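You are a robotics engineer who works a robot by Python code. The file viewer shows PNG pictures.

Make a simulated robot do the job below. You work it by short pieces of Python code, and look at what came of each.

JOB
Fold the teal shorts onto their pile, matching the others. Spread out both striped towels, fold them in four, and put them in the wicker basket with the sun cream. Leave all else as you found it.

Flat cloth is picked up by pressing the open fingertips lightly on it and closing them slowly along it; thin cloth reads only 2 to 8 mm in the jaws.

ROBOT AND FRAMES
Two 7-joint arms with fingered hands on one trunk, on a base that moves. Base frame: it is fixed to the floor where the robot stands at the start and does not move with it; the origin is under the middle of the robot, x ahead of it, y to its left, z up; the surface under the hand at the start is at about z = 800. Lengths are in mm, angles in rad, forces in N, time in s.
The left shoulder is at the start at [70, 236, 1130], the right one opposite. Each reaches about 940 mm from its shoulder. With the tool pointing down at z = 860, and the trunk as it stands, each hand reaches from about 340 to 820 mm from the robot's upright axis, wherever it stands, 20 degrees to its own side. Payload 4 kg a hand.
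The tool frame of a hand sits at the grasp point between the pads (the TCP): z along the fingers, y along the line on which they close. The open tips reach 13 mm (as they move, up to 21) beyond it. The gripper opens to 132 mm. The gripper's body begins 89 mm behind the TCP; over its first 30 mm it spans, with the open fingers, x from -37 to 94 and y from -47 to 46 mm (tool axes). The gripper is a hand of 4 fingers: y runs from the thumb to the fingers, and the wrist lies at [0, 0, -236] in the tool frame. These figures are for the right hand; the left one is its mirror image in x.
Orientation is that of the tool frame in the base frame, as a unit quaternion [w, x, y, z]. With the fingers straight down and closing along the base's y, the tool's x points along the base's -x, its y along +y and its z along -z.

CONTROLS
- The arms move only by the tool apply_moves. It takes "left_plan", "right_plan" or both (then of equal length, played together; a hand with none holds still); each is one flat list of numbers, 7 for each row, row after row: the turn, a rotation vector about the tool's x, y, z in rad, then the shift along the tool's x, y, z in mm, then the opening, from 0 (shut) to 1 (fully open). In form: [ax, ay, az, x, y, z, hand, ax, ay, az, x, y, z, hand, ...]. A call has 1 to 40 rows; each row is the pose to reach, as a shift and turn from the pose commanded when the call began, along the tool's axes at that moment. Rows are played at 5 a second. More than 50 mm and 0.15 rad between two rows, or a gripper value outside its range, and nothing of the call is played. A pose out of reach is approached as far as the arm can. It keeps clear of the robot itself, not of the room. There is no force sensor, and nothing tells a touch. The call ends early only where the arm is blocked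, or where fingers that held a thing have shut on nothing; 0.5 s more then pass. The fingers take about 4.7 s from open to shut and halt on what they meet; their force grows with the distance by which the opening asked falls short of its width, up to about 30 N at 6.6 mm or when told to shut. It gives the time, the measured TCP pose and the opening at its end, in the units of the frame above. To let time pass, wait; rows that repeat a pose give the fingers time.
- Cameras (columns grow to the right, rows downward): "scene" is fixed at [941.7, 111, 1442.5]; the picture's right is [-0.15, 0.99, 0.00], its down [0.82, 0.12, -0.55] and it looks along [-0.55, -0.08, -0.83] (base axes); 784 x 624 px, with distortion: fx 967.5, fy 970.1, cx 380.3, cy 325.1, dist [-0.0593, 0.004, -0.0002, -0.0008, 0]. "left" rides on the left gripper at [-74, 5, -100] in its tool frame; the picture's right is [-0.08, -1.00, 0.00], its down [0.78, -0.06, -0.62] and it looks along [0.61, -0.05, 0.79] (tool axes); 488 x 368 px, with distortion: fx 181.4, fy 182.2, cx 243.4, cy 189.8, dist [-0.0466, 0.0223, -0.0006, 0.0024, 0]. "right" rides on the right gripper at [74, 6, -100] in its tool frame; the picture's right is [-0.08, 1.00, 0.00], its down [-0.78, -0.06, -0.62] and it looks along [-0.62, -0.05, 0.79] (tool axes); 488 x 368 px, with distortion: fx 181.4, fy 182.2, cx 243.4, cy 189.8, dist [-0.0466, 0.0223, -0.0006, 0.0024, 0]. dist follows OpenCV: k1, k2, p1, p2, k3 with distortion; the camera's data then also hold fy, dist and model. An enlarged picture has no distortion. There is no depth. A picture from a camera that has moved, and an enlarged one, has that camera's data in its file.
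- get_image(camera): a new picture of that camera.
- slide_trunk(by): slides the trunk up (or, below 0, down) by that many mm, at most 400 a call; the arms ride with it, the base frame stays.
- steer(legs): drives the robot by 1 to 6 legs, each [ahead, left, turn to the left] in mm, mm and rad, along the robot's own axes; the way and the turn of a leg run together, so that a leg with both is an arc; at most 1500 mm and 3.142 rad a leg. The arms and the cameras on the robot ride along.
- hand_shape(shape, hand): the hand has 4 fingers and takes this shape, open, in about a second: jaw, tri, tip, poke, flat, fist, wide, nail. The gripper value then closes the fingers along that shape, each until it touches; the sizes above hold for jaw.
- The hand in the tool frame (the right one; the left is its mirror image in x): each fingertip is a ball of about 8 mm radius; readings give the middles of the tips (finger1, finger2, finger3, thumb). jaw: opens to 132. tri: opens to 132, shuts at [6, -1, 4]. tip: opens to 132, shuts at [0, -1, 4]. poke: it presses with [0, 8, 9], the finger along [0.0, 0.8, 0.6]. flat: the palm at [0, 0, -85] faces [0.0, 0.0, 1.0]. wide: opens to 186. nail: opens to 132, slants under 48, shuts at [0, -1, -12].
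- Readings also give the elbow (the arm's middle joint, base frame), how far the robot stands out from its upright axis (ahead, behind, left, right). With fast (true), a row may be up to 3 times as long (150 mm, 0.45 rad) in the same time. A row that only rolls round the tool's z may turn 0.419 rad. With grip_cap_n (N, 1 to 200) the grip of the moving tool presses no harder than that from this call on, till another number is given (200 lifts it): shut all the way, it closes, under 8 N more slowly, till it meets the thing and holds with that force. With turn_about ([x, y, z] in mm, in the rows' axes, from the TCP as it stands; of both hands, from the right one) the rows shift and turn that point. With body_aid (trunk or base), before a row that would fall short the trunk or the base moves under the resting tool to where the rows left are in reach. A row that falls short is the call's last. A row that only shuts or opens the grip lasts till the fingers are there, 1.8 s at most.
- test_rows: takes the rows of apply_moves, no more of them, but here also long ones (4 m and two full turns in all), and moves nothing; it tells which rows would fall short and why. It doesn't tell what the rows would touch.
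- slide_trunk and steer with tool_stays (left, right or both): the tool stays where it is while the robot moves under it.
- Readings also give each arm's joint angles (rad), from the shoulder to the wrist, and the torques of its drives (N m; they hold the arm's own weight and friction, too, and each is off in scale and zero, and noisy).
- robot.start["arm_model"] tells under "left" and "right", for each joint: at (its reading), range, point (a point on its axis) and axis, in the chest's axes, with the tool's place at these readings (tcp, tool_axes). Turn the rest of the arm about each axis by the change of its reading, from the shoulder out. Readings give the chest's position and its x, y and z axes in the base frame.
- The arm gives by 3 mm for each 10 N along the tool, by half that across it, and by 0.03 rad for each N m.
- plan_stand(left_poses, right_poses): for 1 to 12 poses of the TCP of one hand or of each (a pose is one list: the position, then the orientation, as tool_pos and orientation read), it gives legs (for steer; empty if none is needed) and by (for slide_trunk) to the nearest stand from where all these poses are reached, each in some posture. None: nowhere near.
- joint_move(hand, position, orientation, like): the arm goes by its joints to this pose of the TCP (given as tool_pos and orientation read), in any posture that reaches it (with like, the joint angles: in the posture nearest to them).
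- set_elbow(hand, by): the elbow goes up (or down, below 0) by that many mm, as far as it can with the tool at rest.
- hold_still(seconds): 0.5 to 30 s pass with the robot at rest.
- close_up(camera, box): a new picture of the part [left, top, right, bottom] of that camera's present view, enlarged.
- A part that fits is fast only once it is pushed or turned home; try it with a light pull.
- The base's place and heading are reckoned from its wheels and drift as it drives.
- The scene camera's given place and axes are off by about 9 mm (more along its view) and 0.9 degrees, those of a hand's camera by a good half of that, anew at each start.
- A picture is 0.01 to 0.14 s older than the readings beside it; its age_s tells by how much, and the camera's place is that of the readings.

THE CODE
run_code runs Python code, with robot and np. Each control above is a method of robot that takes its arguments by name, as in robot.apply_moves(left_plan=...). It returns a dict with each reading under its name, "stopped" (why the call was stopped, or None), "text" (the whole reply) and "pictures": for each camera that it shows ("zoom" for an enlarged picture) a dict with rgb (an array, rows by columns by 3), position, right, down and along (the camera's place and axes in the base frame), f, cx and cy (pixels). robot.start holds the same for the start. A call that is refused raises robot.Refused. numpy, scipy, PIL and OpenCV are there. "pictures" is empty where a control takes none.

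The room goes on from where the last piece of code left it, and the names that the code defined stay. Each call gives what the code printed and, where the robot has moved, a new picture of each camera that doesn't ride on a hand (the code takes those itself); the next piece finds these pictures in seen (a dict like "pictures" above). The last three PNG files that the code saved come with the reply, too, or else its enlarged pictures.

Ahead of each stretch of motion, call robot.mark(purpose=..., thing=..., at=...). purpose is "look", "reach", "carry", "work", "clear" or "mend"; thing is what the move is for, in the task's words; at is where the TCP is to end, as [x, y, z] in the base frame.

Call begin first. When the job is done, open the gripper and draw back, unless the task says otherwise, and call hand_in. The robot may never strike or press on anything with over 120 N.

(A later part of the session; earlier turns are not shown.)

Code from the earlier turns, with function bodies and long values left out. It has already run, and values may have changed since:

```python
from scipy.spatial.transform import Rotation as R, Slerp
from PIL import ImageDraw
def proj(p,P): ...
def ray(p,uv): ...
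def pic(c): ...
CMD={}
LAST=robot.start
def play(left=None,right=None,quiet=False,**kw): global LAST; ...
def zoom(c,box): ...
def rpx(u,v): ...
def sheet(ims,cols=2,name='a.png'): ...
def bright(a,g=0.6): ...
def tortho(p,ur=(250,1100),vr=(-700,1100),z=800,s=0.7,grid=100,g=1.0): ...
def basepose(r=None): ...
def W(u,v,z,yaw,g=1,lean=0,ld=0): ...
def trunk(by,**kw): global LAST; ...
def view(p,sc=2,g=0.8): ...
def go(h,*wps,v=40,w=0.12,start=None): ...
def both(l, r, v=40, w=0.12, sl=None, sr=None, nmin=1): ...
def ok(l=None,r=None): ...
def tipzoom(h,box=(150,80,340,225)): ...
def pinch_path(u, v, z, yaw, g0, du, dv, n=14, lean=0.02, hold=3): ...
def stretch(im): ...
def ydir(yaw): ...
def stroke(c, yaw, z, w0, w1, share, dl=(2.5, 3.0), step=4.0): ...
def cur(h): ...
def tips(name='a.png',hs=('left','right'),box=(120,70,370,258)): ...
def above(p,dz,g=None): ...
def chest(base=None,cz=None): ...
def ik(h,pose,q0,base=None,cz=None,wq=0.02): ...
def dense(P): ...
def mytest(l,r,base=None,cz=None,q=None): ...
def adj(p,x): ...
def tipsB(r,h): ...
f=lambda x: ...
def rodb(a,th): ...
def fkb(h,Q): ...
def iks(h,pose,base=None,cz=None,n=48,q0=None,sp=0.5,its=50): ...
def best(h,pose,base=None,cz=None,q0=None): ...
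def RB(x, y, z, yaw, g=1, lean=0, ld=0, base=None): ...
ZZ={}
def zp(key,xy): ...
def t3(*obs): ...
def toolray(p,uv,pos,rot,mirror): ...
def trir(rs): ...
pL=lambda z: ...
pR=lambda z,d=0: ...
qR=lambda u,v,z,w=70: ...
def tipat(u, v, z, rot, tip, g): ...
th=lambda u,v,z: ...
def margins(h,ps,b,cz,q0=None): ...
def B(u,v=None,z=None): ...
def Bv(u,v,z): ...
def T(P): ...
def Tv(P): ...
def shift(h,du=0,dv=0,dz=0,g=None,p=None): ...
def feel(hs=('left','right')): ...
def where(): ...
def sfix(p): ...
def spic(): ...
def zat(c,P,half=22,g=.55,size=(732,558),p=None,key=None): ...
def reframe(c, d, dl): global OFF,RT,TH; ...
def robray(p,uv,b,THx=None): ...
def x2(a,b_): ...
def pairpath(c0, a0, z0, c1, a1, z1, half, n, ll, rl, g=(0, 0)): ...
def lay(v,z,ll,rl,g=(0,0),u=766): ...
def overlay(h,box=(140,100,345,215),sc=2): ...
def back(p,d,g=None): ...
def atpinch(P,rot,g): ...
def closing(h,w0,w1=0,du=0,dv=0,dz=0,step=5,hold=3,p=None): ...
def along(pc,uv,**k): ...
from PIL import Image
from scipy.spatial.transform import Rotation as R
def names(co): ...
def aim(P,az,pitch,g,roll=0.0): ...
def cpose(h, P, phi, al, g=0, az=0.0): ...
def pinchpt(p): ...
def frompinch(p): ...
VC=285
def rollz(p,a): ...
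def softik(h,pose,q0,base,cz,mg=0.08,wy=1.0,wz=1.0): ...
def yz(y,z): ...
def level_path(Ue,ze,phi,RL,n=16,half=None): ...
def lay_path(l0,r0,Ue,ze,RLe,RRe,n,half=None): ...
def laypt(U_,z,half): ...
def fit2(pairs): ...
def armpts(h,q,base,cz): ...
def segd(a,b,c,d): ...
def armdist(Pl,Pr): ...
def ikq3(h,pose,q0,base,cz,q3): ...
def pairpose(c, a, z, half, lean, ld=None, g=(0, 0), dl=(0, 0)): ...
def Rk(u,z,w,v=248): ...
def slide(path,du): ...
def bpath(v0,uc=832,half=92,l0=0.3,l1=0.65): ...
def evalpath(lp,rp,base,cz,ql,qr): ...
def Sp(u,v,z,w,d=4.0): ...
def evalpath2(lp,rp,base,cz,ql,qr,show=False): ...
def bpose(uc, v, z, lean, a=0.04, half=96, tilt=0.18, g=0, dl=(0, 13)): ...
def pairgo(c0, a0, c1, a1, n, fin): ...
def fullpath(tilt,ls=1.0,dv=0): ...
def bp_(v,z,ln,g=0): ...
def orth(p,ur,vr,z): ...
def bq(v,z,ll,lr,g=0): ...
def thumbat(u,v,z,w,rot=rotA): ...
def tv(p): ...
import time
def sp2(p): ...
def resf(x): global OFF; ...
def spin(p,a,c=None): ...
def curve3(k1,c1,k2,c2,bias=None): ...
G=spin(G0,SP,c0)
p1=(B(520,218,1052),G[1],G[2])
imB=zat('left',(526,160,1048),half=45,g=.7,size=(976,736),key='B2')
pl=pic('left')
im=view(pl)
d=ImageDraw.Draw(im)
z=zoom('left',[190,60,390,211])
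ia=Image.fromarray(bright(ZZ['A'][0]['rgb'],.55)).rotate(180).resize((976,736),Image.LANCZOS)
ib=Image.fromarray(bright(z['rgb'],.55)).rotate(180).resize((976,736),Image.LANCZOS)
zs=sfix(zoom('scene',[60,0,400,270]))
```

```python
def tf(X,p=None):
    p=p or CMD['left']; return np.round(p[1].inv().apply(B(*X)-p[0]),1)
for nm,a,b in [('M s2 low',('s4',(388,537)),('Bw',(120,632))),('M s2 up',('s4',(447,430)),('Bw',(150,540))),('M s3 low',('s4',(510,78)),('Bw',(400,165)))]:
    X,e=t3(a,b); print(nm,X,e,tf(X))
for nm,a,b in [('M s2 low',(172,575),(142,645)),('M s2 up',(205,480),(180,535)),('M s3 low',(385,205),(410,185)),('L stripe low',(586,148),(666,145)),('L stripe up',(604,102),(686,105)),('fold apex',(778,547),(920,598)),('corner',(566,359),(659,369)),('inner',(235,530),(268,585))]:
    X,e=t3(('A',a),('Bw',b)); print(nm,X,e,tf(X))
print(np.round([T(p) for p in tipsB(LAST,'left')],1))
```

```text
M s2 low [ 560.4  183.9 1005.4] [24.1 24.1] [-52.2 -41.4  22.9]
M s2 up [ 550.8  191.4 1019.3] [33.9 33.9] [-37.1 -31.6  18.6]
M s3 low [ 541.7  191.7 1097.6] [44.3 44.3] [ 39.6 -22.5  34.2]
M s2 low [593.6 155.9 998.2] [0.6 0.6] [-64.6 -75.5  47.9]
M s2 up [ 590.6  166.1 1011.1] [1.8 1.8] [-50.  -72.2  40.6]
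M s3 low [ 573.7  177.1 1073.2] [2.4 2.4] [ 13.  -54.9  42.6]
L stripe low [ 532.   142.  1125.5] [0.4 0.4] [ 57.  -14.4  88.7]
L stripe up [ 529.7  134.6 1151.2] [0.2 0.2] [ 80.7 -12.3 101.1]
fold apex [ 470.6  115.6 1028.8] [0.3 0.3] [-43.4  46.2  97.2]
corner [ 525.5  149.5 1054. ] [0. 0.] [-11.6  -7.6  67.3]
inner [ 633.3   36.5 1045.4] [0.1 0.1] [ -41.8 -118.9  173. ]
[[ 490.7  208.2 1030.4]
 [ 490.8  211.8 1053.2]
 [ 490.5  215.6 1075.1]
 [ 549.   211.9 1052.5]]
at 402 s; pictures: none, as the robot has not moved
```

```python
Gp=aim((525,138,1070),np.radians(257),-0.12,40/132); G1=frompinch(Gp)
mid=(B(526,178,1063),Slerp([0,1],R.concatenate([G[1],Gp[1]]))(0.4),40/132)
play(go('left',mid,G1,v=14),quiet=True); time.sleep(1.5)
imB=zat('left',T(G1[0]),half=65,g=.6,size=(976,736),key='C')
sheet([view(pic('left')),imB],2,'a.png'); where()
```

```text
left [ 525.5  141.5 1069.2] w 40.1 z axis [-0.22 -0.97  0.12] y axis [-0.97  0.23  0.  ]
right [ 547.8  132.8 1545.5] w 0.0 z axis [ 0.23  0.65 -0.73] y axis [-0.9   0.43  0.11]
at 406 s; pictures: scene, a.png
```

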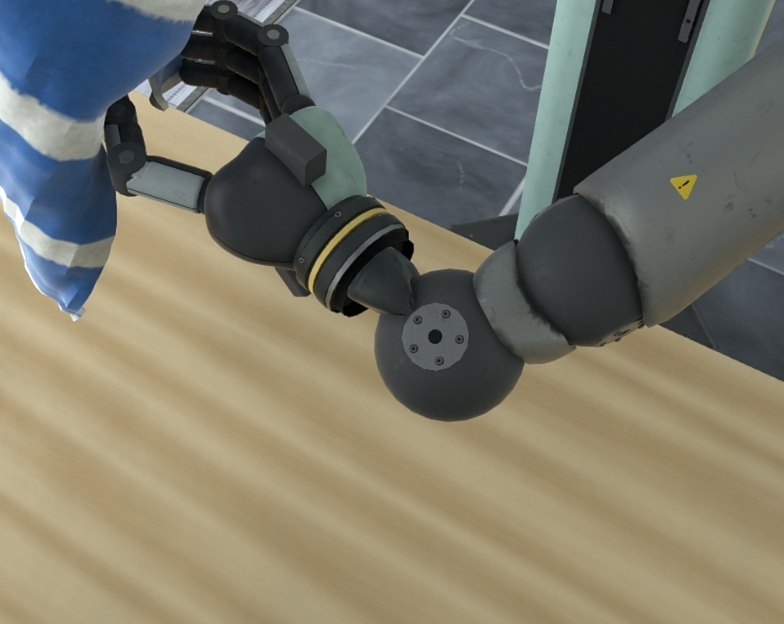

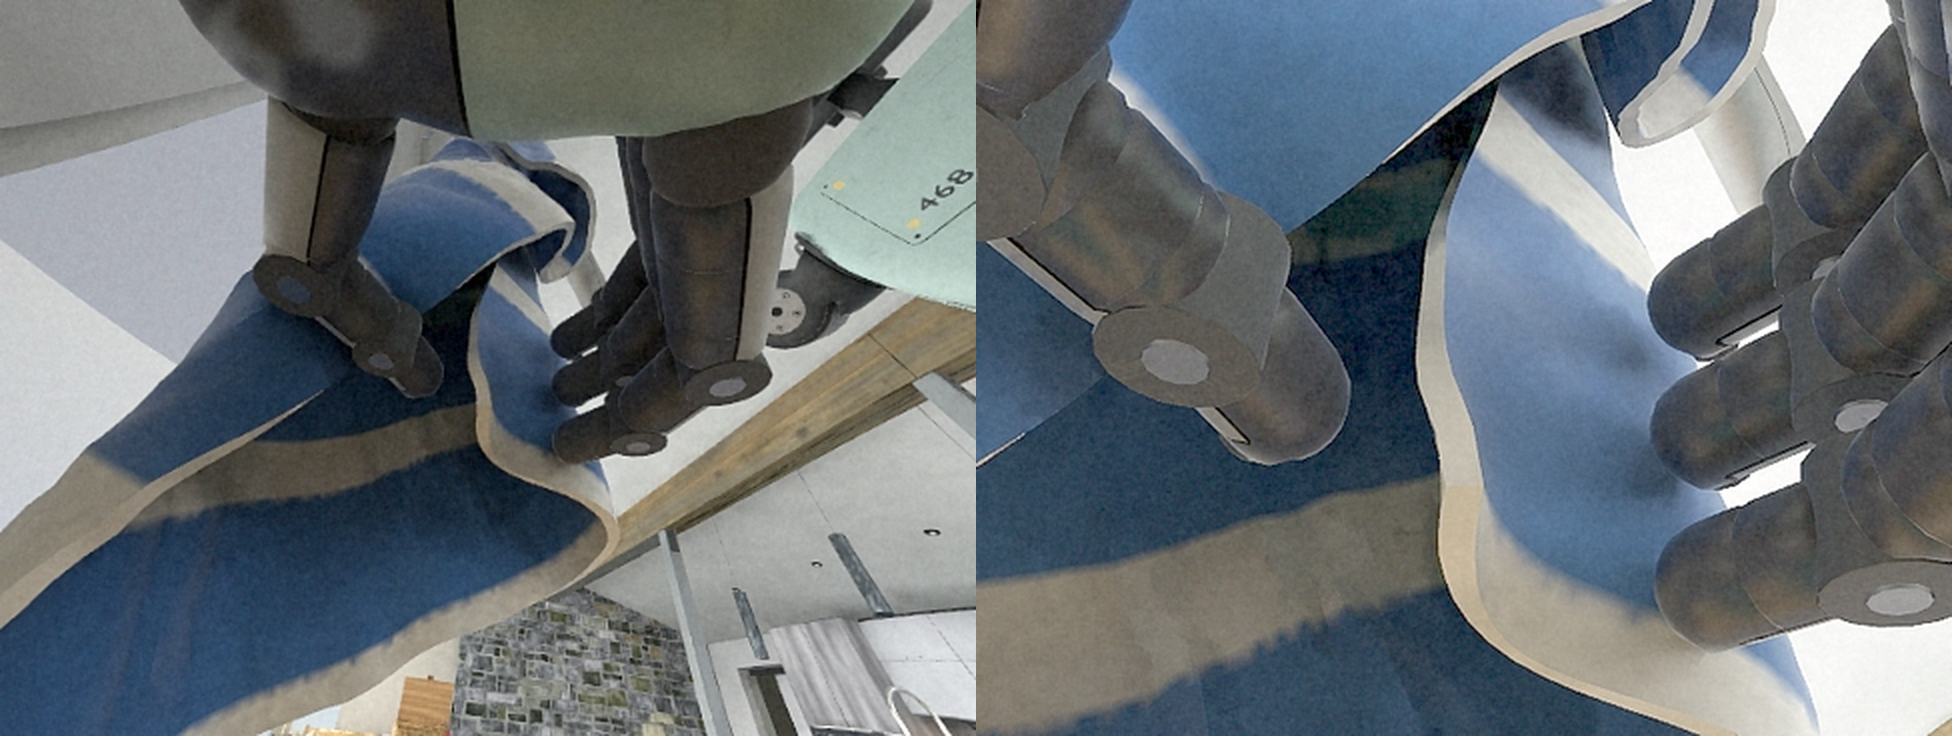

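```python
zs=sfix(zoom('scene',[90,10,260,145])); ZZ['s5']=(zs,False,(980,778)); im=Image.fromarray(bright(zs['rgb'],.45)).resize((980,778),Image.LANCZOS)
d=ImageDraw.Draw(im); hh,ww=zs['rgb'].shape[:2]
for p in tipsB(LAST,'left'):
    u,v=proj(zs,p)[0]; u*=980/ww; v*=778/hh; rr=8*zs['f']*980/ww/np.linalg.norm(p-zs['position']); d.ellipse([u-rr,v-rr,u+rr,v+rr],outline='red')
im.save('a.png')
zc,uv=zp('C',(487,487)); o=np.array(zc['position']); dr=ray(zc,uv)[0]
for t in (95,105,115,125): print(t,tf(T(o+dr*t)),np.round(proj(zs,o+dr*t-CMD['left'][1].apply([0,4,0]))[0]*980/ww))
```

```text
95 [-26.4   2.6 -16.5] [466. 727.]
105 [-21.4   2.1  -7.8] [403. 650.]
115 [-16.5   1.6   0.9] [340. 573.]
125 [-11.5   1.1   9.5] [276. 496.]
at 407 s; pictures: a.png
```

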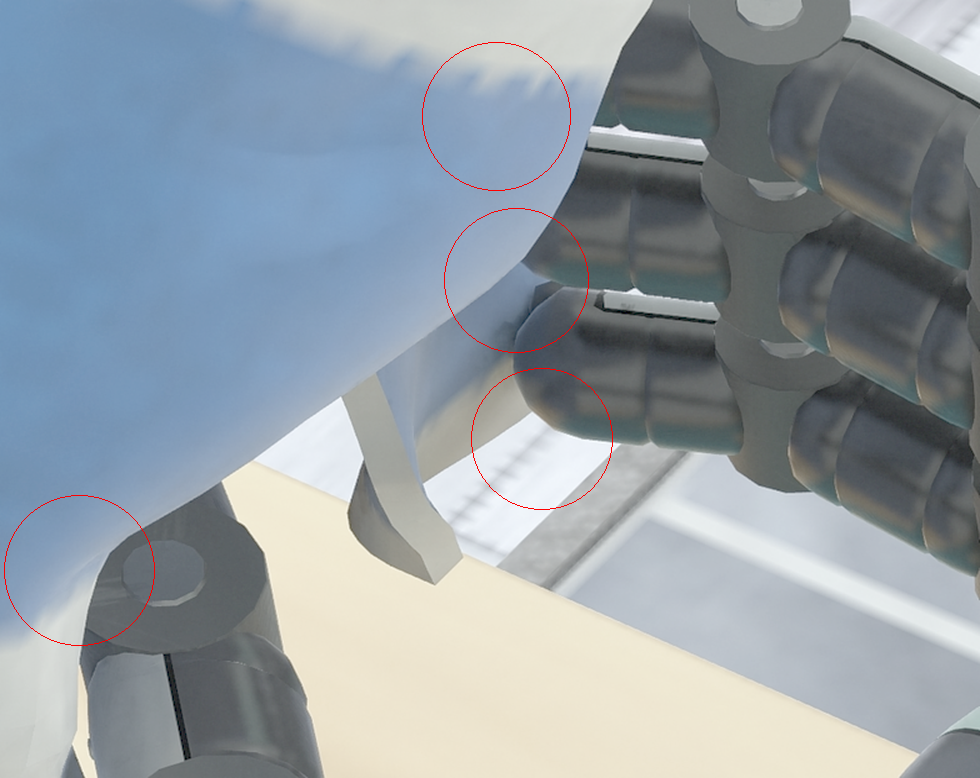

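```python
p=CMD['left']; path=[]
for w,dy,dz in [(38,2,3),(34,5,6),(29,8,8),(24,10,9),(19,12,9),(14,13,9),(9,14,9),(4,14,9),(0,14,9),(0,14,9),(0,14,9)]:
    path.append((p[0]+p[1].apply([0,dy,dz]),p[1],w/132))
play(path,quiet=True,grip_cap_n=14); time.sleep(1); where()
imB=zat('left',T(CMD['left'][0]),half=55,g=.6,size=(976,736),key='C')
zs=sfix(zoom('scene',[70,0,240,135])); ZZ['s5']=(zs,False,(980,778)); im=Image.fromarray(bright(zs['rgb'],.45)).resize((980,778),Image.LANCZOS)
sheet([im,imB],2,'a.png')
```

```text
left [ 509.8  135.2 1069.9] w 6.0 z axis [-0.22 -0.97  0.12] y axis [-0.97  0.23  0.  ]
right [ 548.   132.8 1545.3] w 0.0 z axis [ 0.23  0.65 -0.73] y axis [-0.9   0.43  0.11]
at 410 s; pictures: scene, a.png
```

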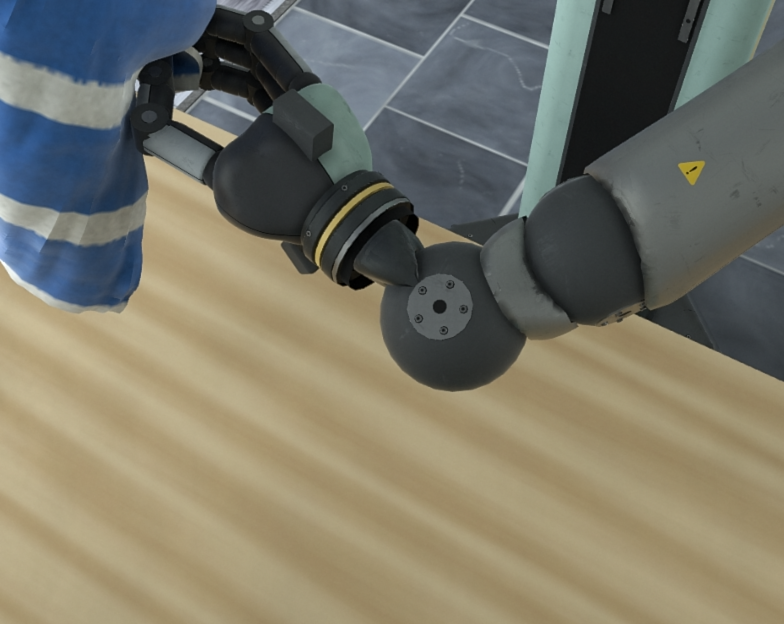

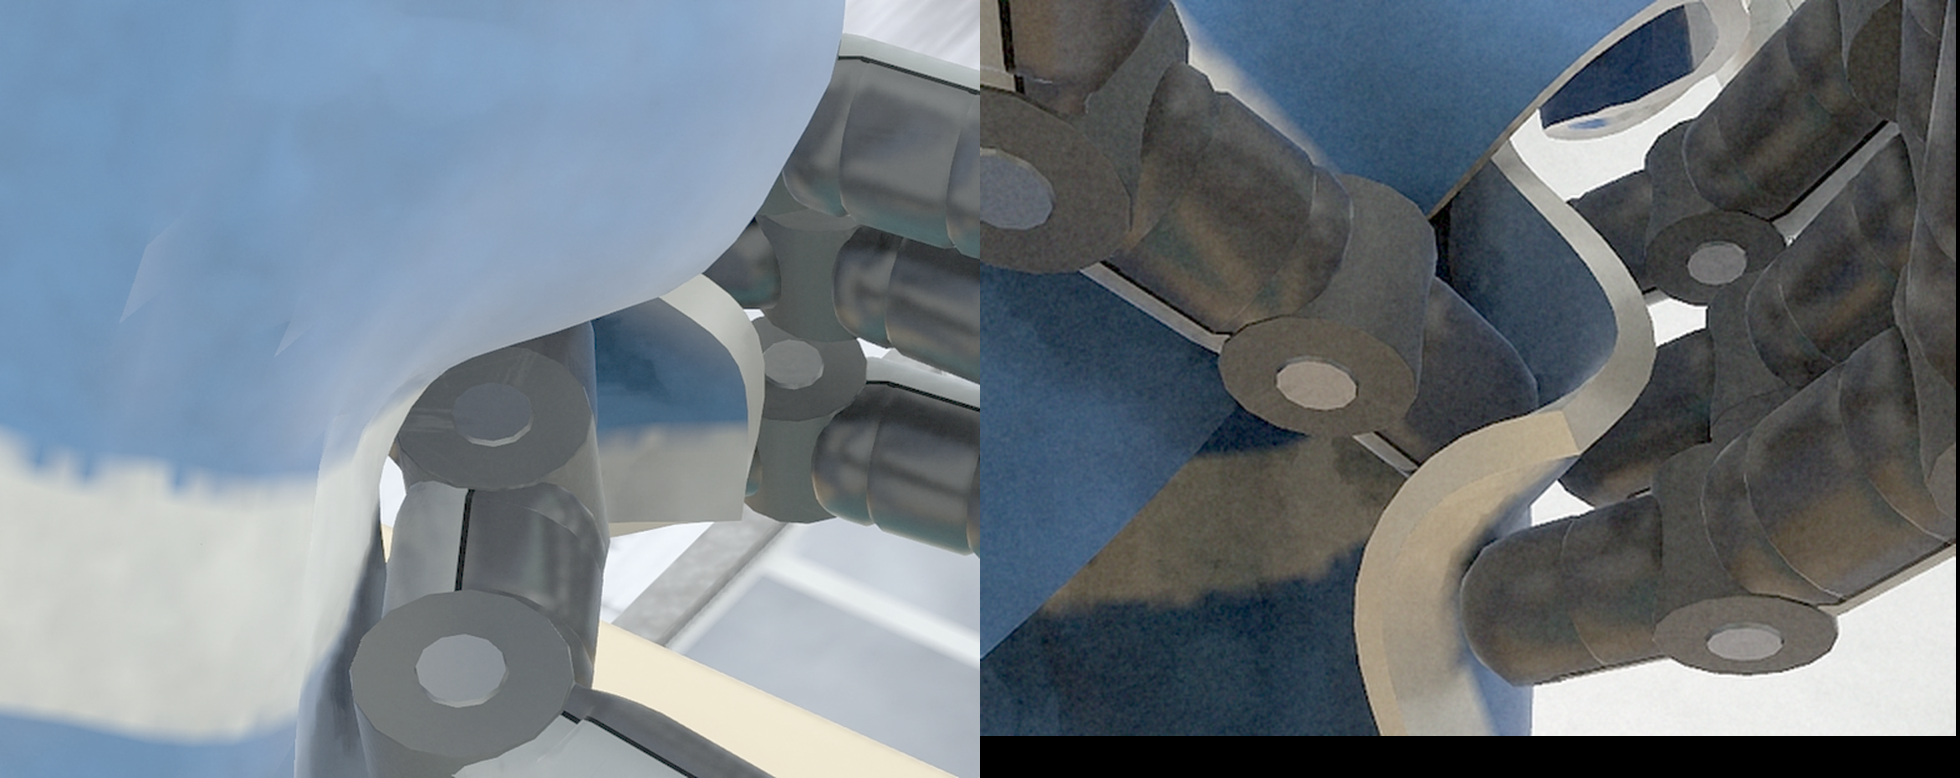

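```python
l0,r0=CMD['left'],CMD['right']
print(np.linalg.norm(pinchpt(l0)-pinchpt(r0)))
def lrpose(U,z,phi,hf,al=0.15,vc=None,g=(0,0)):
    vc=VC if vc is None else vc
    a=cpose('left',(U,vc+hf,z),phi,al); a=(a[0],a[1]*R.from_rotvec([0,0,np.pi]),g[0])
    b=cpose('right',(U,vc-hf,z),phi,al); b=(b[0],b[1],g[1])
    return frompinch(a),frompinch(b)
VC=275
def level2(Ue,ze,phi,hf,n=24):
    l1,r1=lrpose(Ue,ze,phi,hf)
    a0,b0,a1,b1=map(pinchpt,(l0,r0,l1,r1))
    m0,m1=(a0+b0)/2,(a1+b1)/2; e0=(a0-b0)/2; e1=(a1-b1)/2
    sl=Slerp([0,1],R.concatenate([l0[1],l1[1]]))
    sr=Slerp([0,.5,1],R.concatenate([r0[1],spin(r0,-1.55)[1],r1[1]]))
    ax=np.cross(e0,e1); ang=np.arccos(e0@e1/np.linalg.norm(e0)/np.linalg.norm(e1)); ax/=np.linalg.norm(ax)
    lp,rp=[],[]
    for i in range(1,n+1):
        t=i/n; s=min(1,t*t*(3-2*t)*0.8+t*0.2)
        hl=np.linalg.norm(e0)+(hf-np.linalg.norm(e0))*s-7*max(0,np.sin(np.pi*s))**0.5
        e=R.from_rotvec(ax*ang*s).apply(e0/np.linalg.norm(e0))*hl
        m=m0+(m1-m0)*s; m[2]=m0[2]+(m1[2]-m0[2])*s**3
        lp.append(frompinch((m+e,sl(s),0))); rp.append(frompinch((m-e,sr(t),0)))
    return lp,rp
base=basepose(); cz=LAST['chest position'][2]
ql0=np.array(LAST['left_joint angles']); qr0=np.array(LAST['right_joint angles'])
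for Ue,ze,phi in [(780,1200,0.4),(760,1200,0.5),(800,1200,0.5)]:
    lp,rp=level2(Ue,ze,phi,238)
    print(Ue,ze,phi,evalpath2(lp,rp,base,cz,ql0,qr0),ok(lp,rp),max((a[1].inv()*b[1]).magnitude() for a,b in zip(rp,rp[1:])),max(np.linalg.norm(a[0]-b[0]) for a,b in zip(lp,lp[1:])),(r0[1].inv()*rp[-1][1]).magnitude())
```

```text
472.5419471912823
780 1200 0.4 [0.0, 0.0, 519.18, 0.92, 0.96, 515.68] True 0.12916666666666682 30.54421340052409 2.523776945366966
760 1200 0.5 [0.0, 0.0, 521.33, 0.92, 1.26, 511.7] True 0.12916666666666682 29.967123518675066 2.484528484761727
800 1200 0.5 [0.0, 0.0, 521.33, 0.92, 1.0, 519.67] True 0.12916666666666682 31.11718702613124 2.484528484761727
at 410 s; pictures: scene
```

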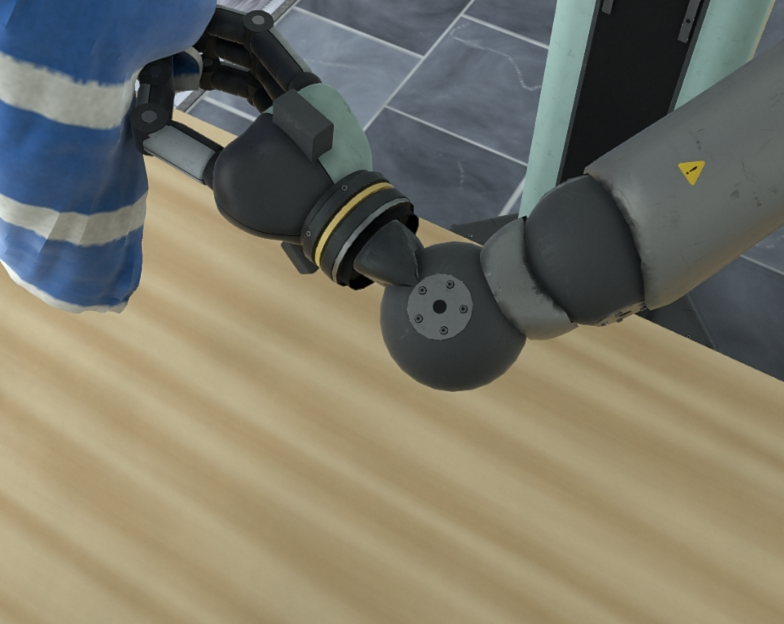

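```python
lp,rp=level2(790,1200,0.45,238,n=24)
robot.mark(purpose='work',thing='blue striped towel, spread it out',at=[float(x) for x in lp[-1][0]])
play(lp,rp,quiet=True); time.sleep(3); where()
sheet([view(pic('left')),view(pic('right'))],2,'a.png')
```

```text
left [ 787.7  511.9 1204.9] w 0.0 z axis [ 0.43 -0.15 -0.89] y axis [-0.9   0.   -0.44]
right [ 788.4   35.1 1203.8] w 0.0 z axis [ 0.43  0.15 -0.89] y axis [ 0.9  -0.    0.43]
at 419 s; pictures: scene, a.png
```

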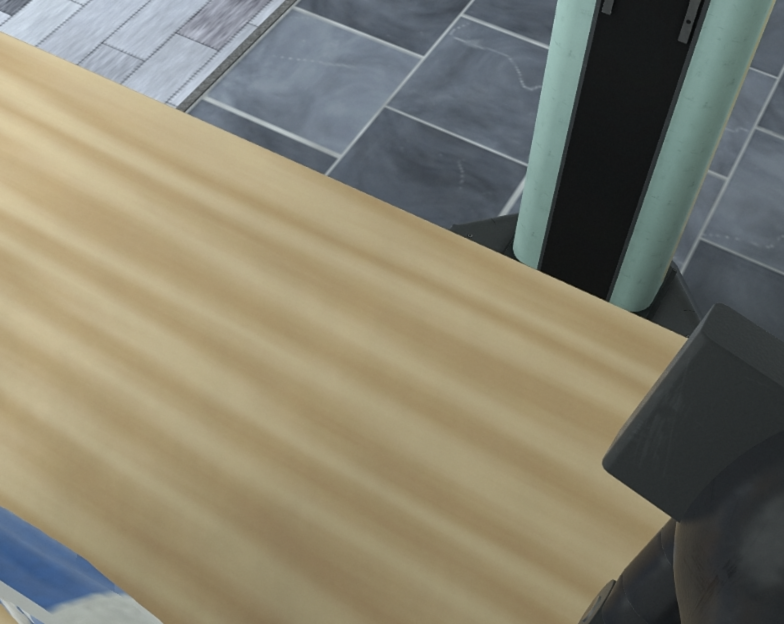

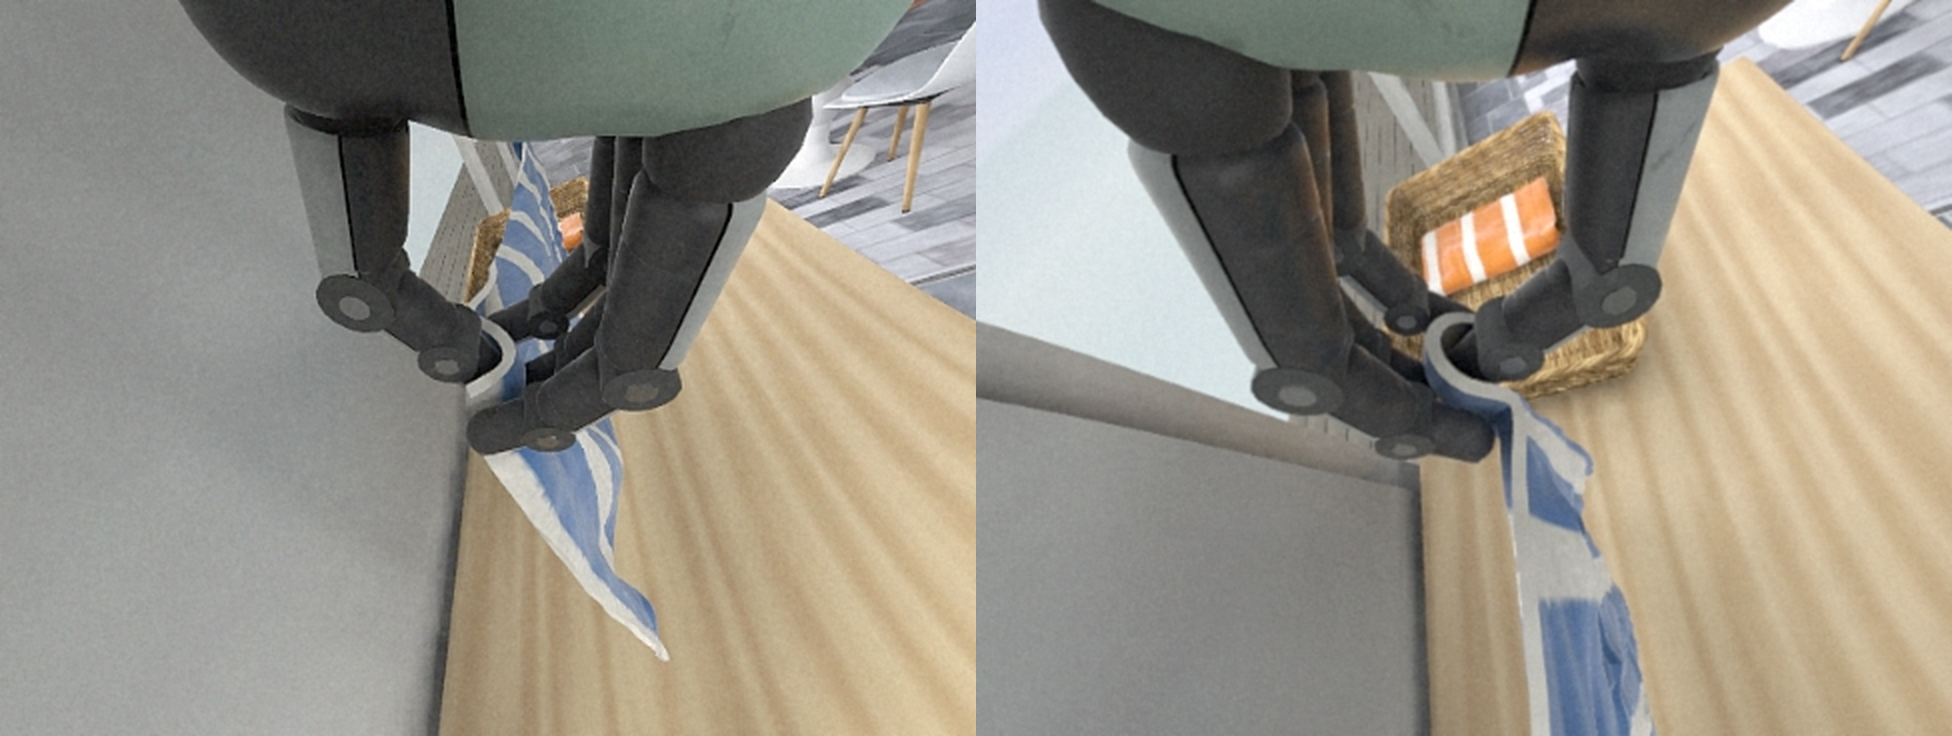

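```python
pl=pic('left'); pr=pic('right')
z1=zoom('left',[150,200,300,313]); z2=zoom('right',[130,0,350,166]); z3=zoom('left',[120,20,300,156])
ims=[]
for z,k in ((z1,'a'),(z2,'b'),(z3,'c')):
    ZZ[k]=(z,True,(732,552)); im=Image.fromarray(bright(z['rgb'],.7)).rotate(180).resize((732,552),Image.LANCZOS); d=ImageDraw.Draw(im); hh,ww=z['rgb'].shape[:2]
    for zz,col in ((1219,'red'),(1199,'yellow'),(1179,'green'),(900,'cyan')):
        for v in range(0,560,40):
            u_,v_=proj(z,B(783 if zz>1000 else 790,v,zz))[0]; x=(ww-1-u_)*732/ww; y=(hh-1-v_)*552/hh; d.ellipse([x-2,y-2,x+2,y+2],fill=col)
    ims.append(im)
sheet(ims,2,'a.png')
print([along(pl,rpx(668,660),z=z) for z in (870,890,910)])
print(LAST['left_joint torques'],LAST['right_joint torques'])
```

```text
[array([774.5, 548.5, 870. ]), array([773., 551., 890.]), array([771.4, 553.5, 910. ])]
[26.2, -0.05, 6.44, -4.92, 0.76, -0.41, 0.1] [27.07, -0.14, 7.0, -3.62, 0.99, -0.27, -0.02]
at 422 s; pictures: a.png
```

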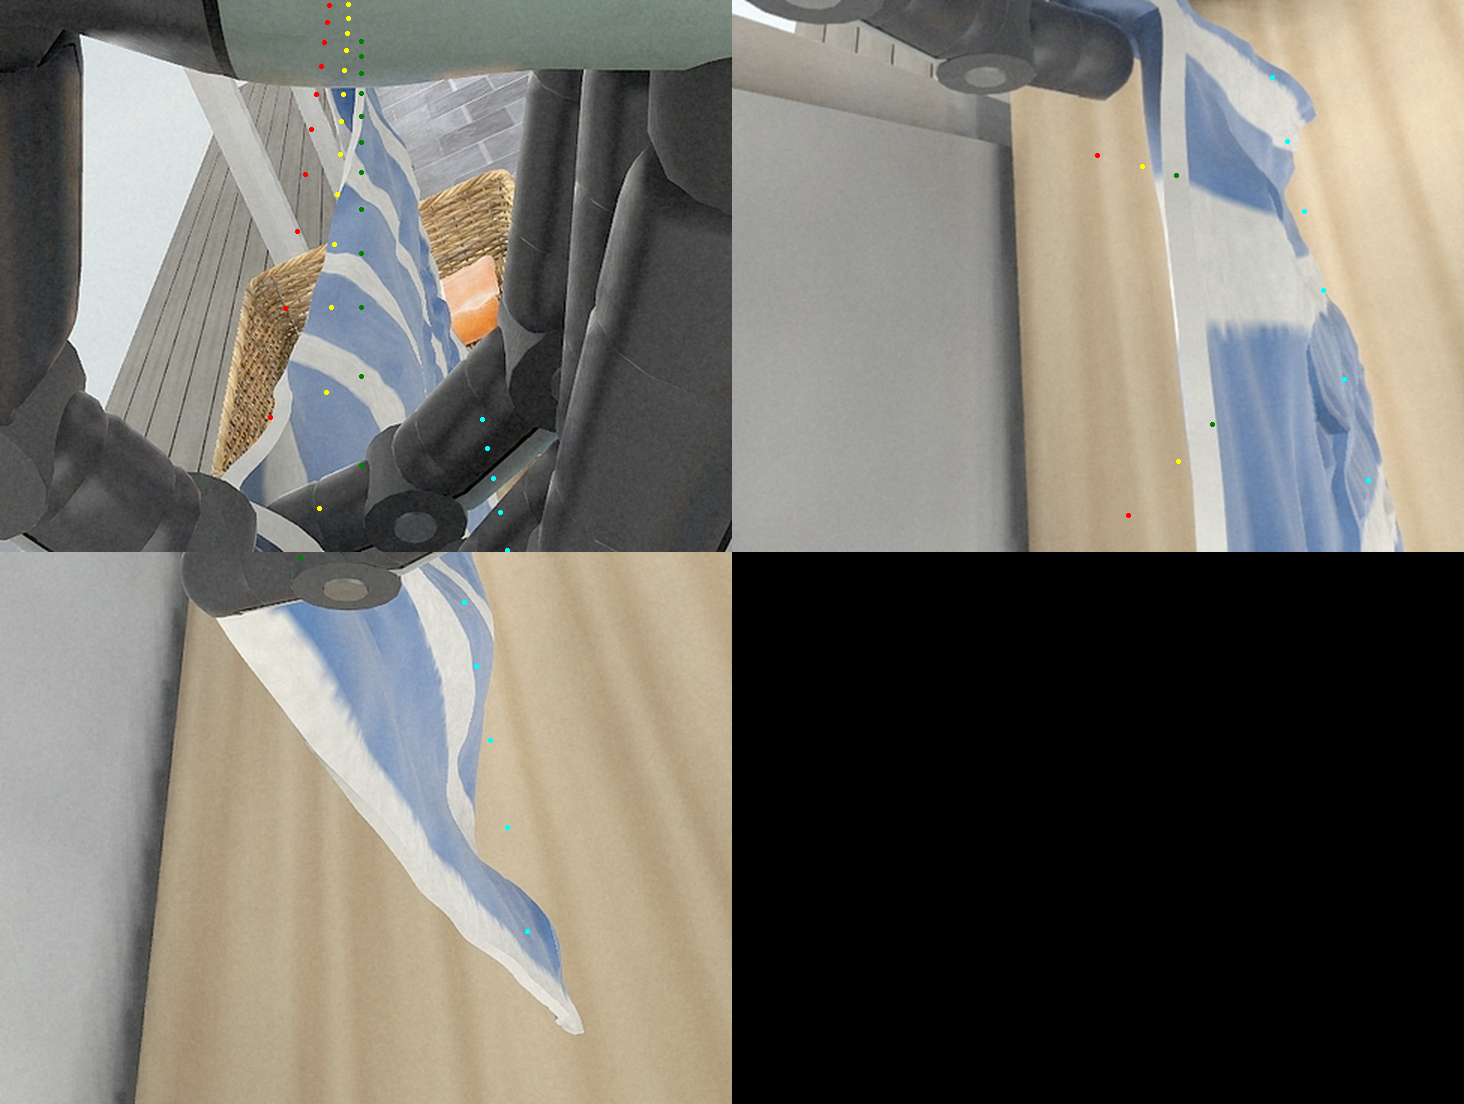

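```python
from scipy.interpolate import PchipInterpolator
K=np.array([(790,1200,.45),(786,1150,.45),(765,1098,.47),(680,1020,.55),(560,925,.68),(450,845,.78),(412,830,.8)])
sK=np.r_[0,np.cumsum(np.linalg.norm(np.diff(K[:,:2],axis=0),axis=1))]; fK=PchipInterpolator(sK,K)
n=26; lp,rp=[],[]
for i in range(1,n+1):
    t=i/n; u,z,ph=fK(sK[-1]*(0.7*t+0.3*t*t*(3-2*t))); a,b=lrpose(u,z,ph,239); lp.append(a); rp.append(b)
ql0=np.array(LAST['left_joint angles']); qr0=np.array(LAST['right_joint angles'])
print(evalpath2(lp,rp,basepose(),LAST['chest position'][2],ql0,qr0))
if ok(lp,rp):
    robot.mark(purpose='work',thing='blue striped towel, lay it flat',at=[float(x) for x in lp[-1][0]])
    play(lp,rp,quiet=True); time.sleep(1); where()
    sheet([view(pic('left')),view(pic('right'))],2,'a.png')
    tortho([spic()],(300,850),(-100,700),803,1.3,50).save('b.png')
```

```text
[0.0, 0.0, 533.76, 1.01, 0.99, 369.91]
left [408.  514.2 834. ] w 0.0 z axis [ 0.71 -0.15 -0.69] y axis [-0.7   0.   -0.72]
right [407.2  35.2 833.5] w 0.0 z axis [ 0.71  0.15 -0.69] y axis [0.7  0.   0.72]
at 428 s; pictures: scene, a.png, b.png
```

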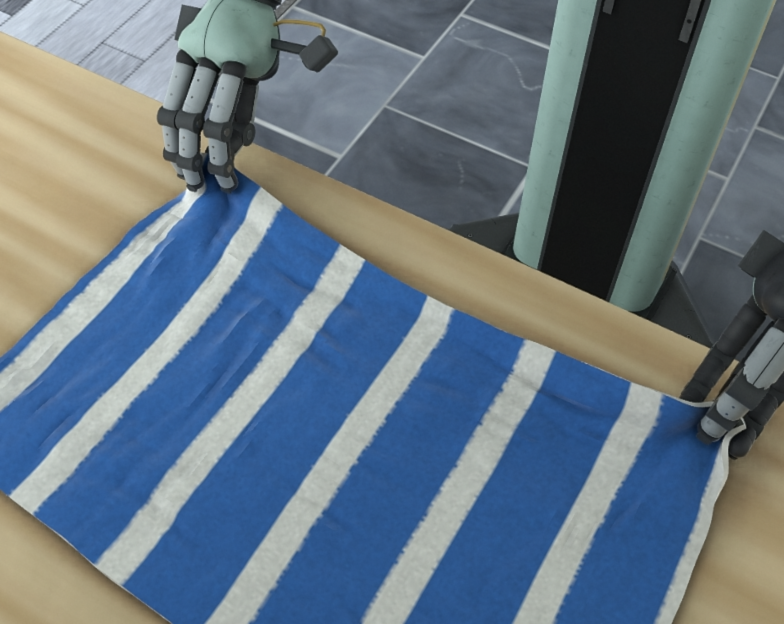

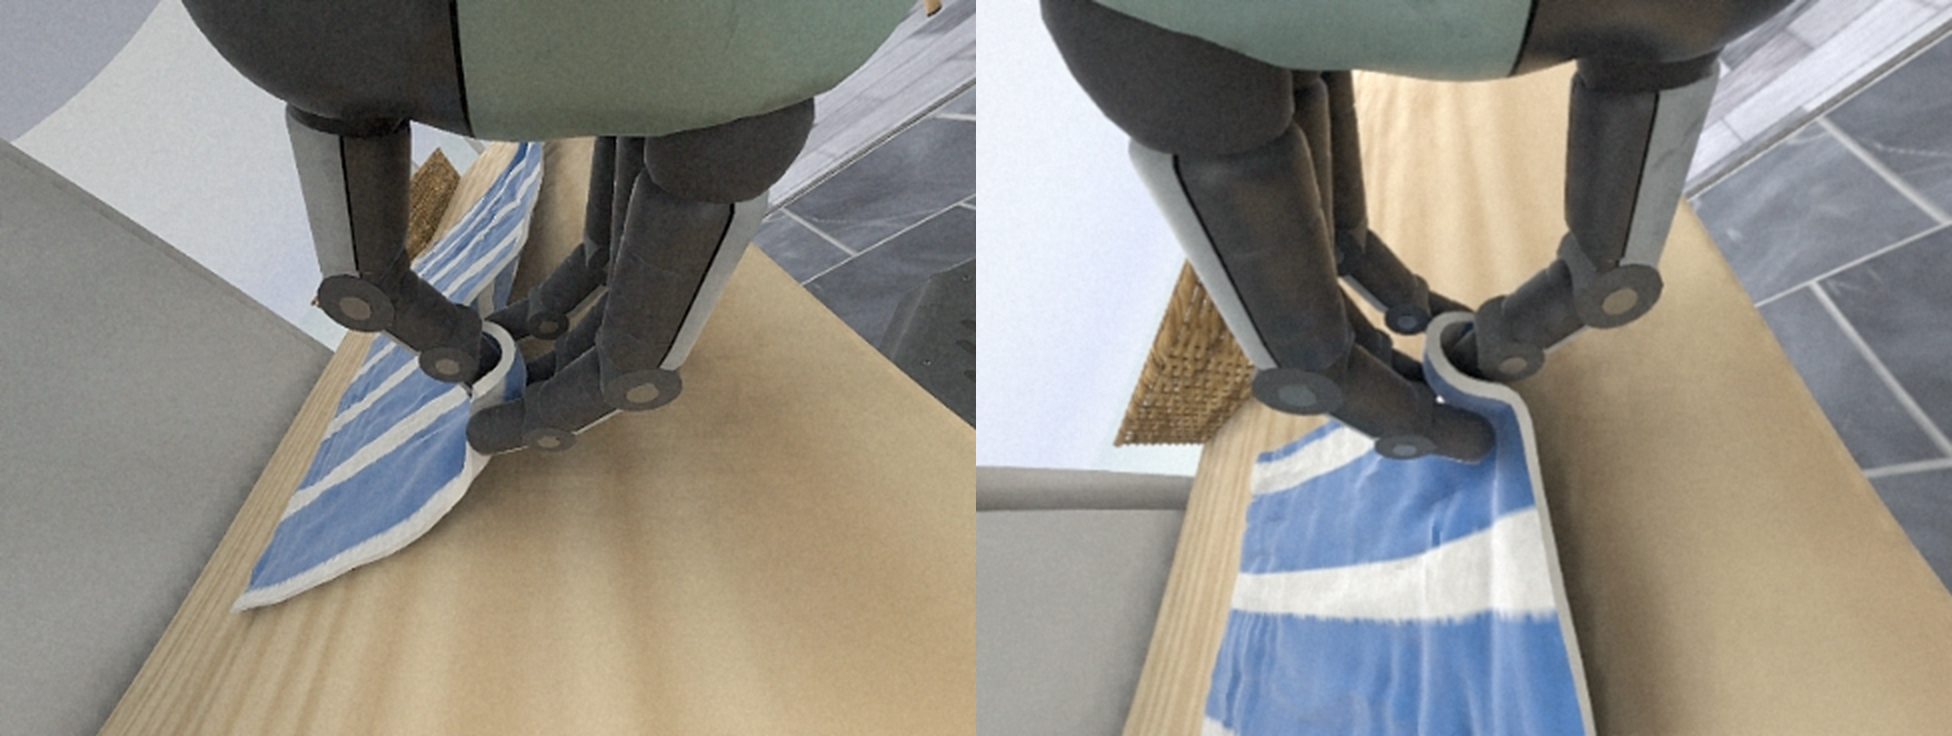

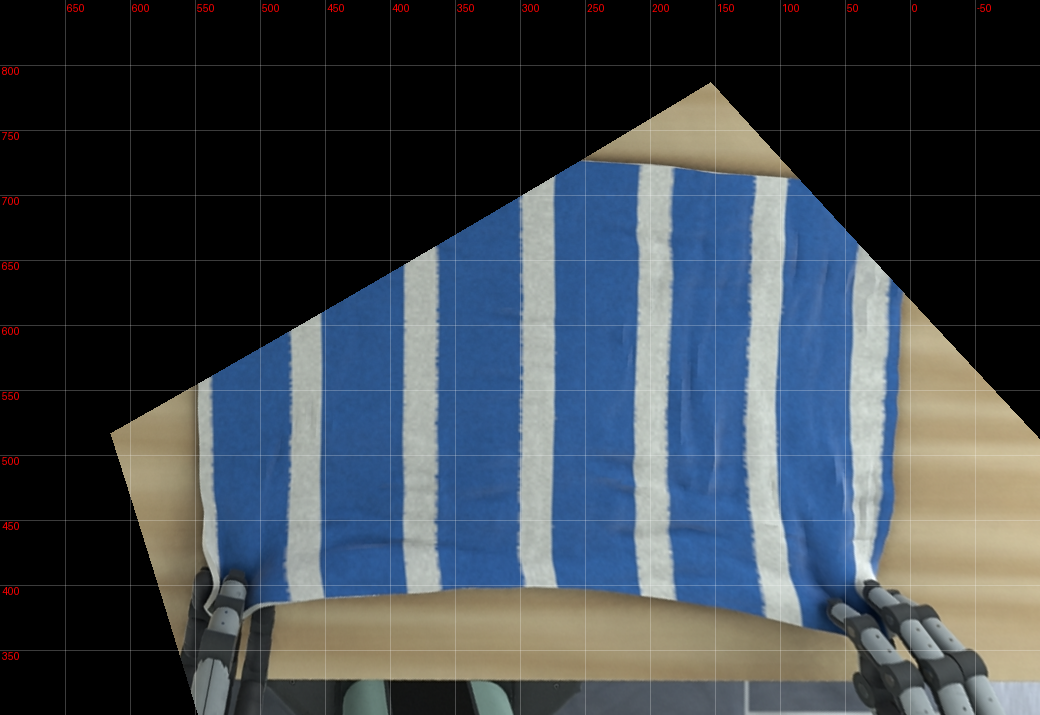

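```python
lp,rp=[],[]
for u,z,ph,w in [(412,830,.8,6),(411,830,.79,12),(409,830,.77,18),(405,830,.74,24),(397,830,.7,28),(386,831,.66,31),(373,834,.6,34),(362,845,.54,37),(358,868,.46,40),(362,898,.38,43)]:
    a,b=lrpose(u,z,ph,239,g=(w/132,w/132)); lp.append(a); rp.append(b)
la=W(500,470,1010,0.8,70/132,0.15,0); ra=W(450,90,1010,-0.8,70/132,0.15,0)
l2,r2=both([la],[ra],v=30,sl=lp[-1],sr=rp[-1]); lp+=l2; rp+=r2
ql0=np.array(LAST['left_joint angles']); qr0=np.array(LAST['right_joint angles'])
print(evalpath2(lp,rp,basepose(),LAST['chest position'][2],ql0,qr0),len(lp))
if ok(lp,rp):
    robot.mark(purpose='clear',thing='blue striped towel',at=[float(x) for x in lp[-1][0]])
    play(lp,rp,quiet=True); time.sleep(1); where()
    pl=pic('left'); pr=pic('right')
    sheet([view(pl),view(pr)],2,'a.png')
    sheet([tortho([p],(300,850),(-100,700),804,1.2,50) for p in (spic(),pl,pr)],2,'b.png')
```

```text
[0.0, 0.0, 383.22, 1.75, 1.76, 368.15] 17
left [ 500.3  468.5 1010.5] w 68.9 z axis [ 0.15 -0.   -0.99] y axis [-0.71  0.7  -0.11]
right [ 449.7   89.8 1010.1] w 68.7 z axis [ 0.15  0.   -0.99] y axis [0.71 0.69 0.11]
at 432 s; pictures: scene, a.png, b.png
```

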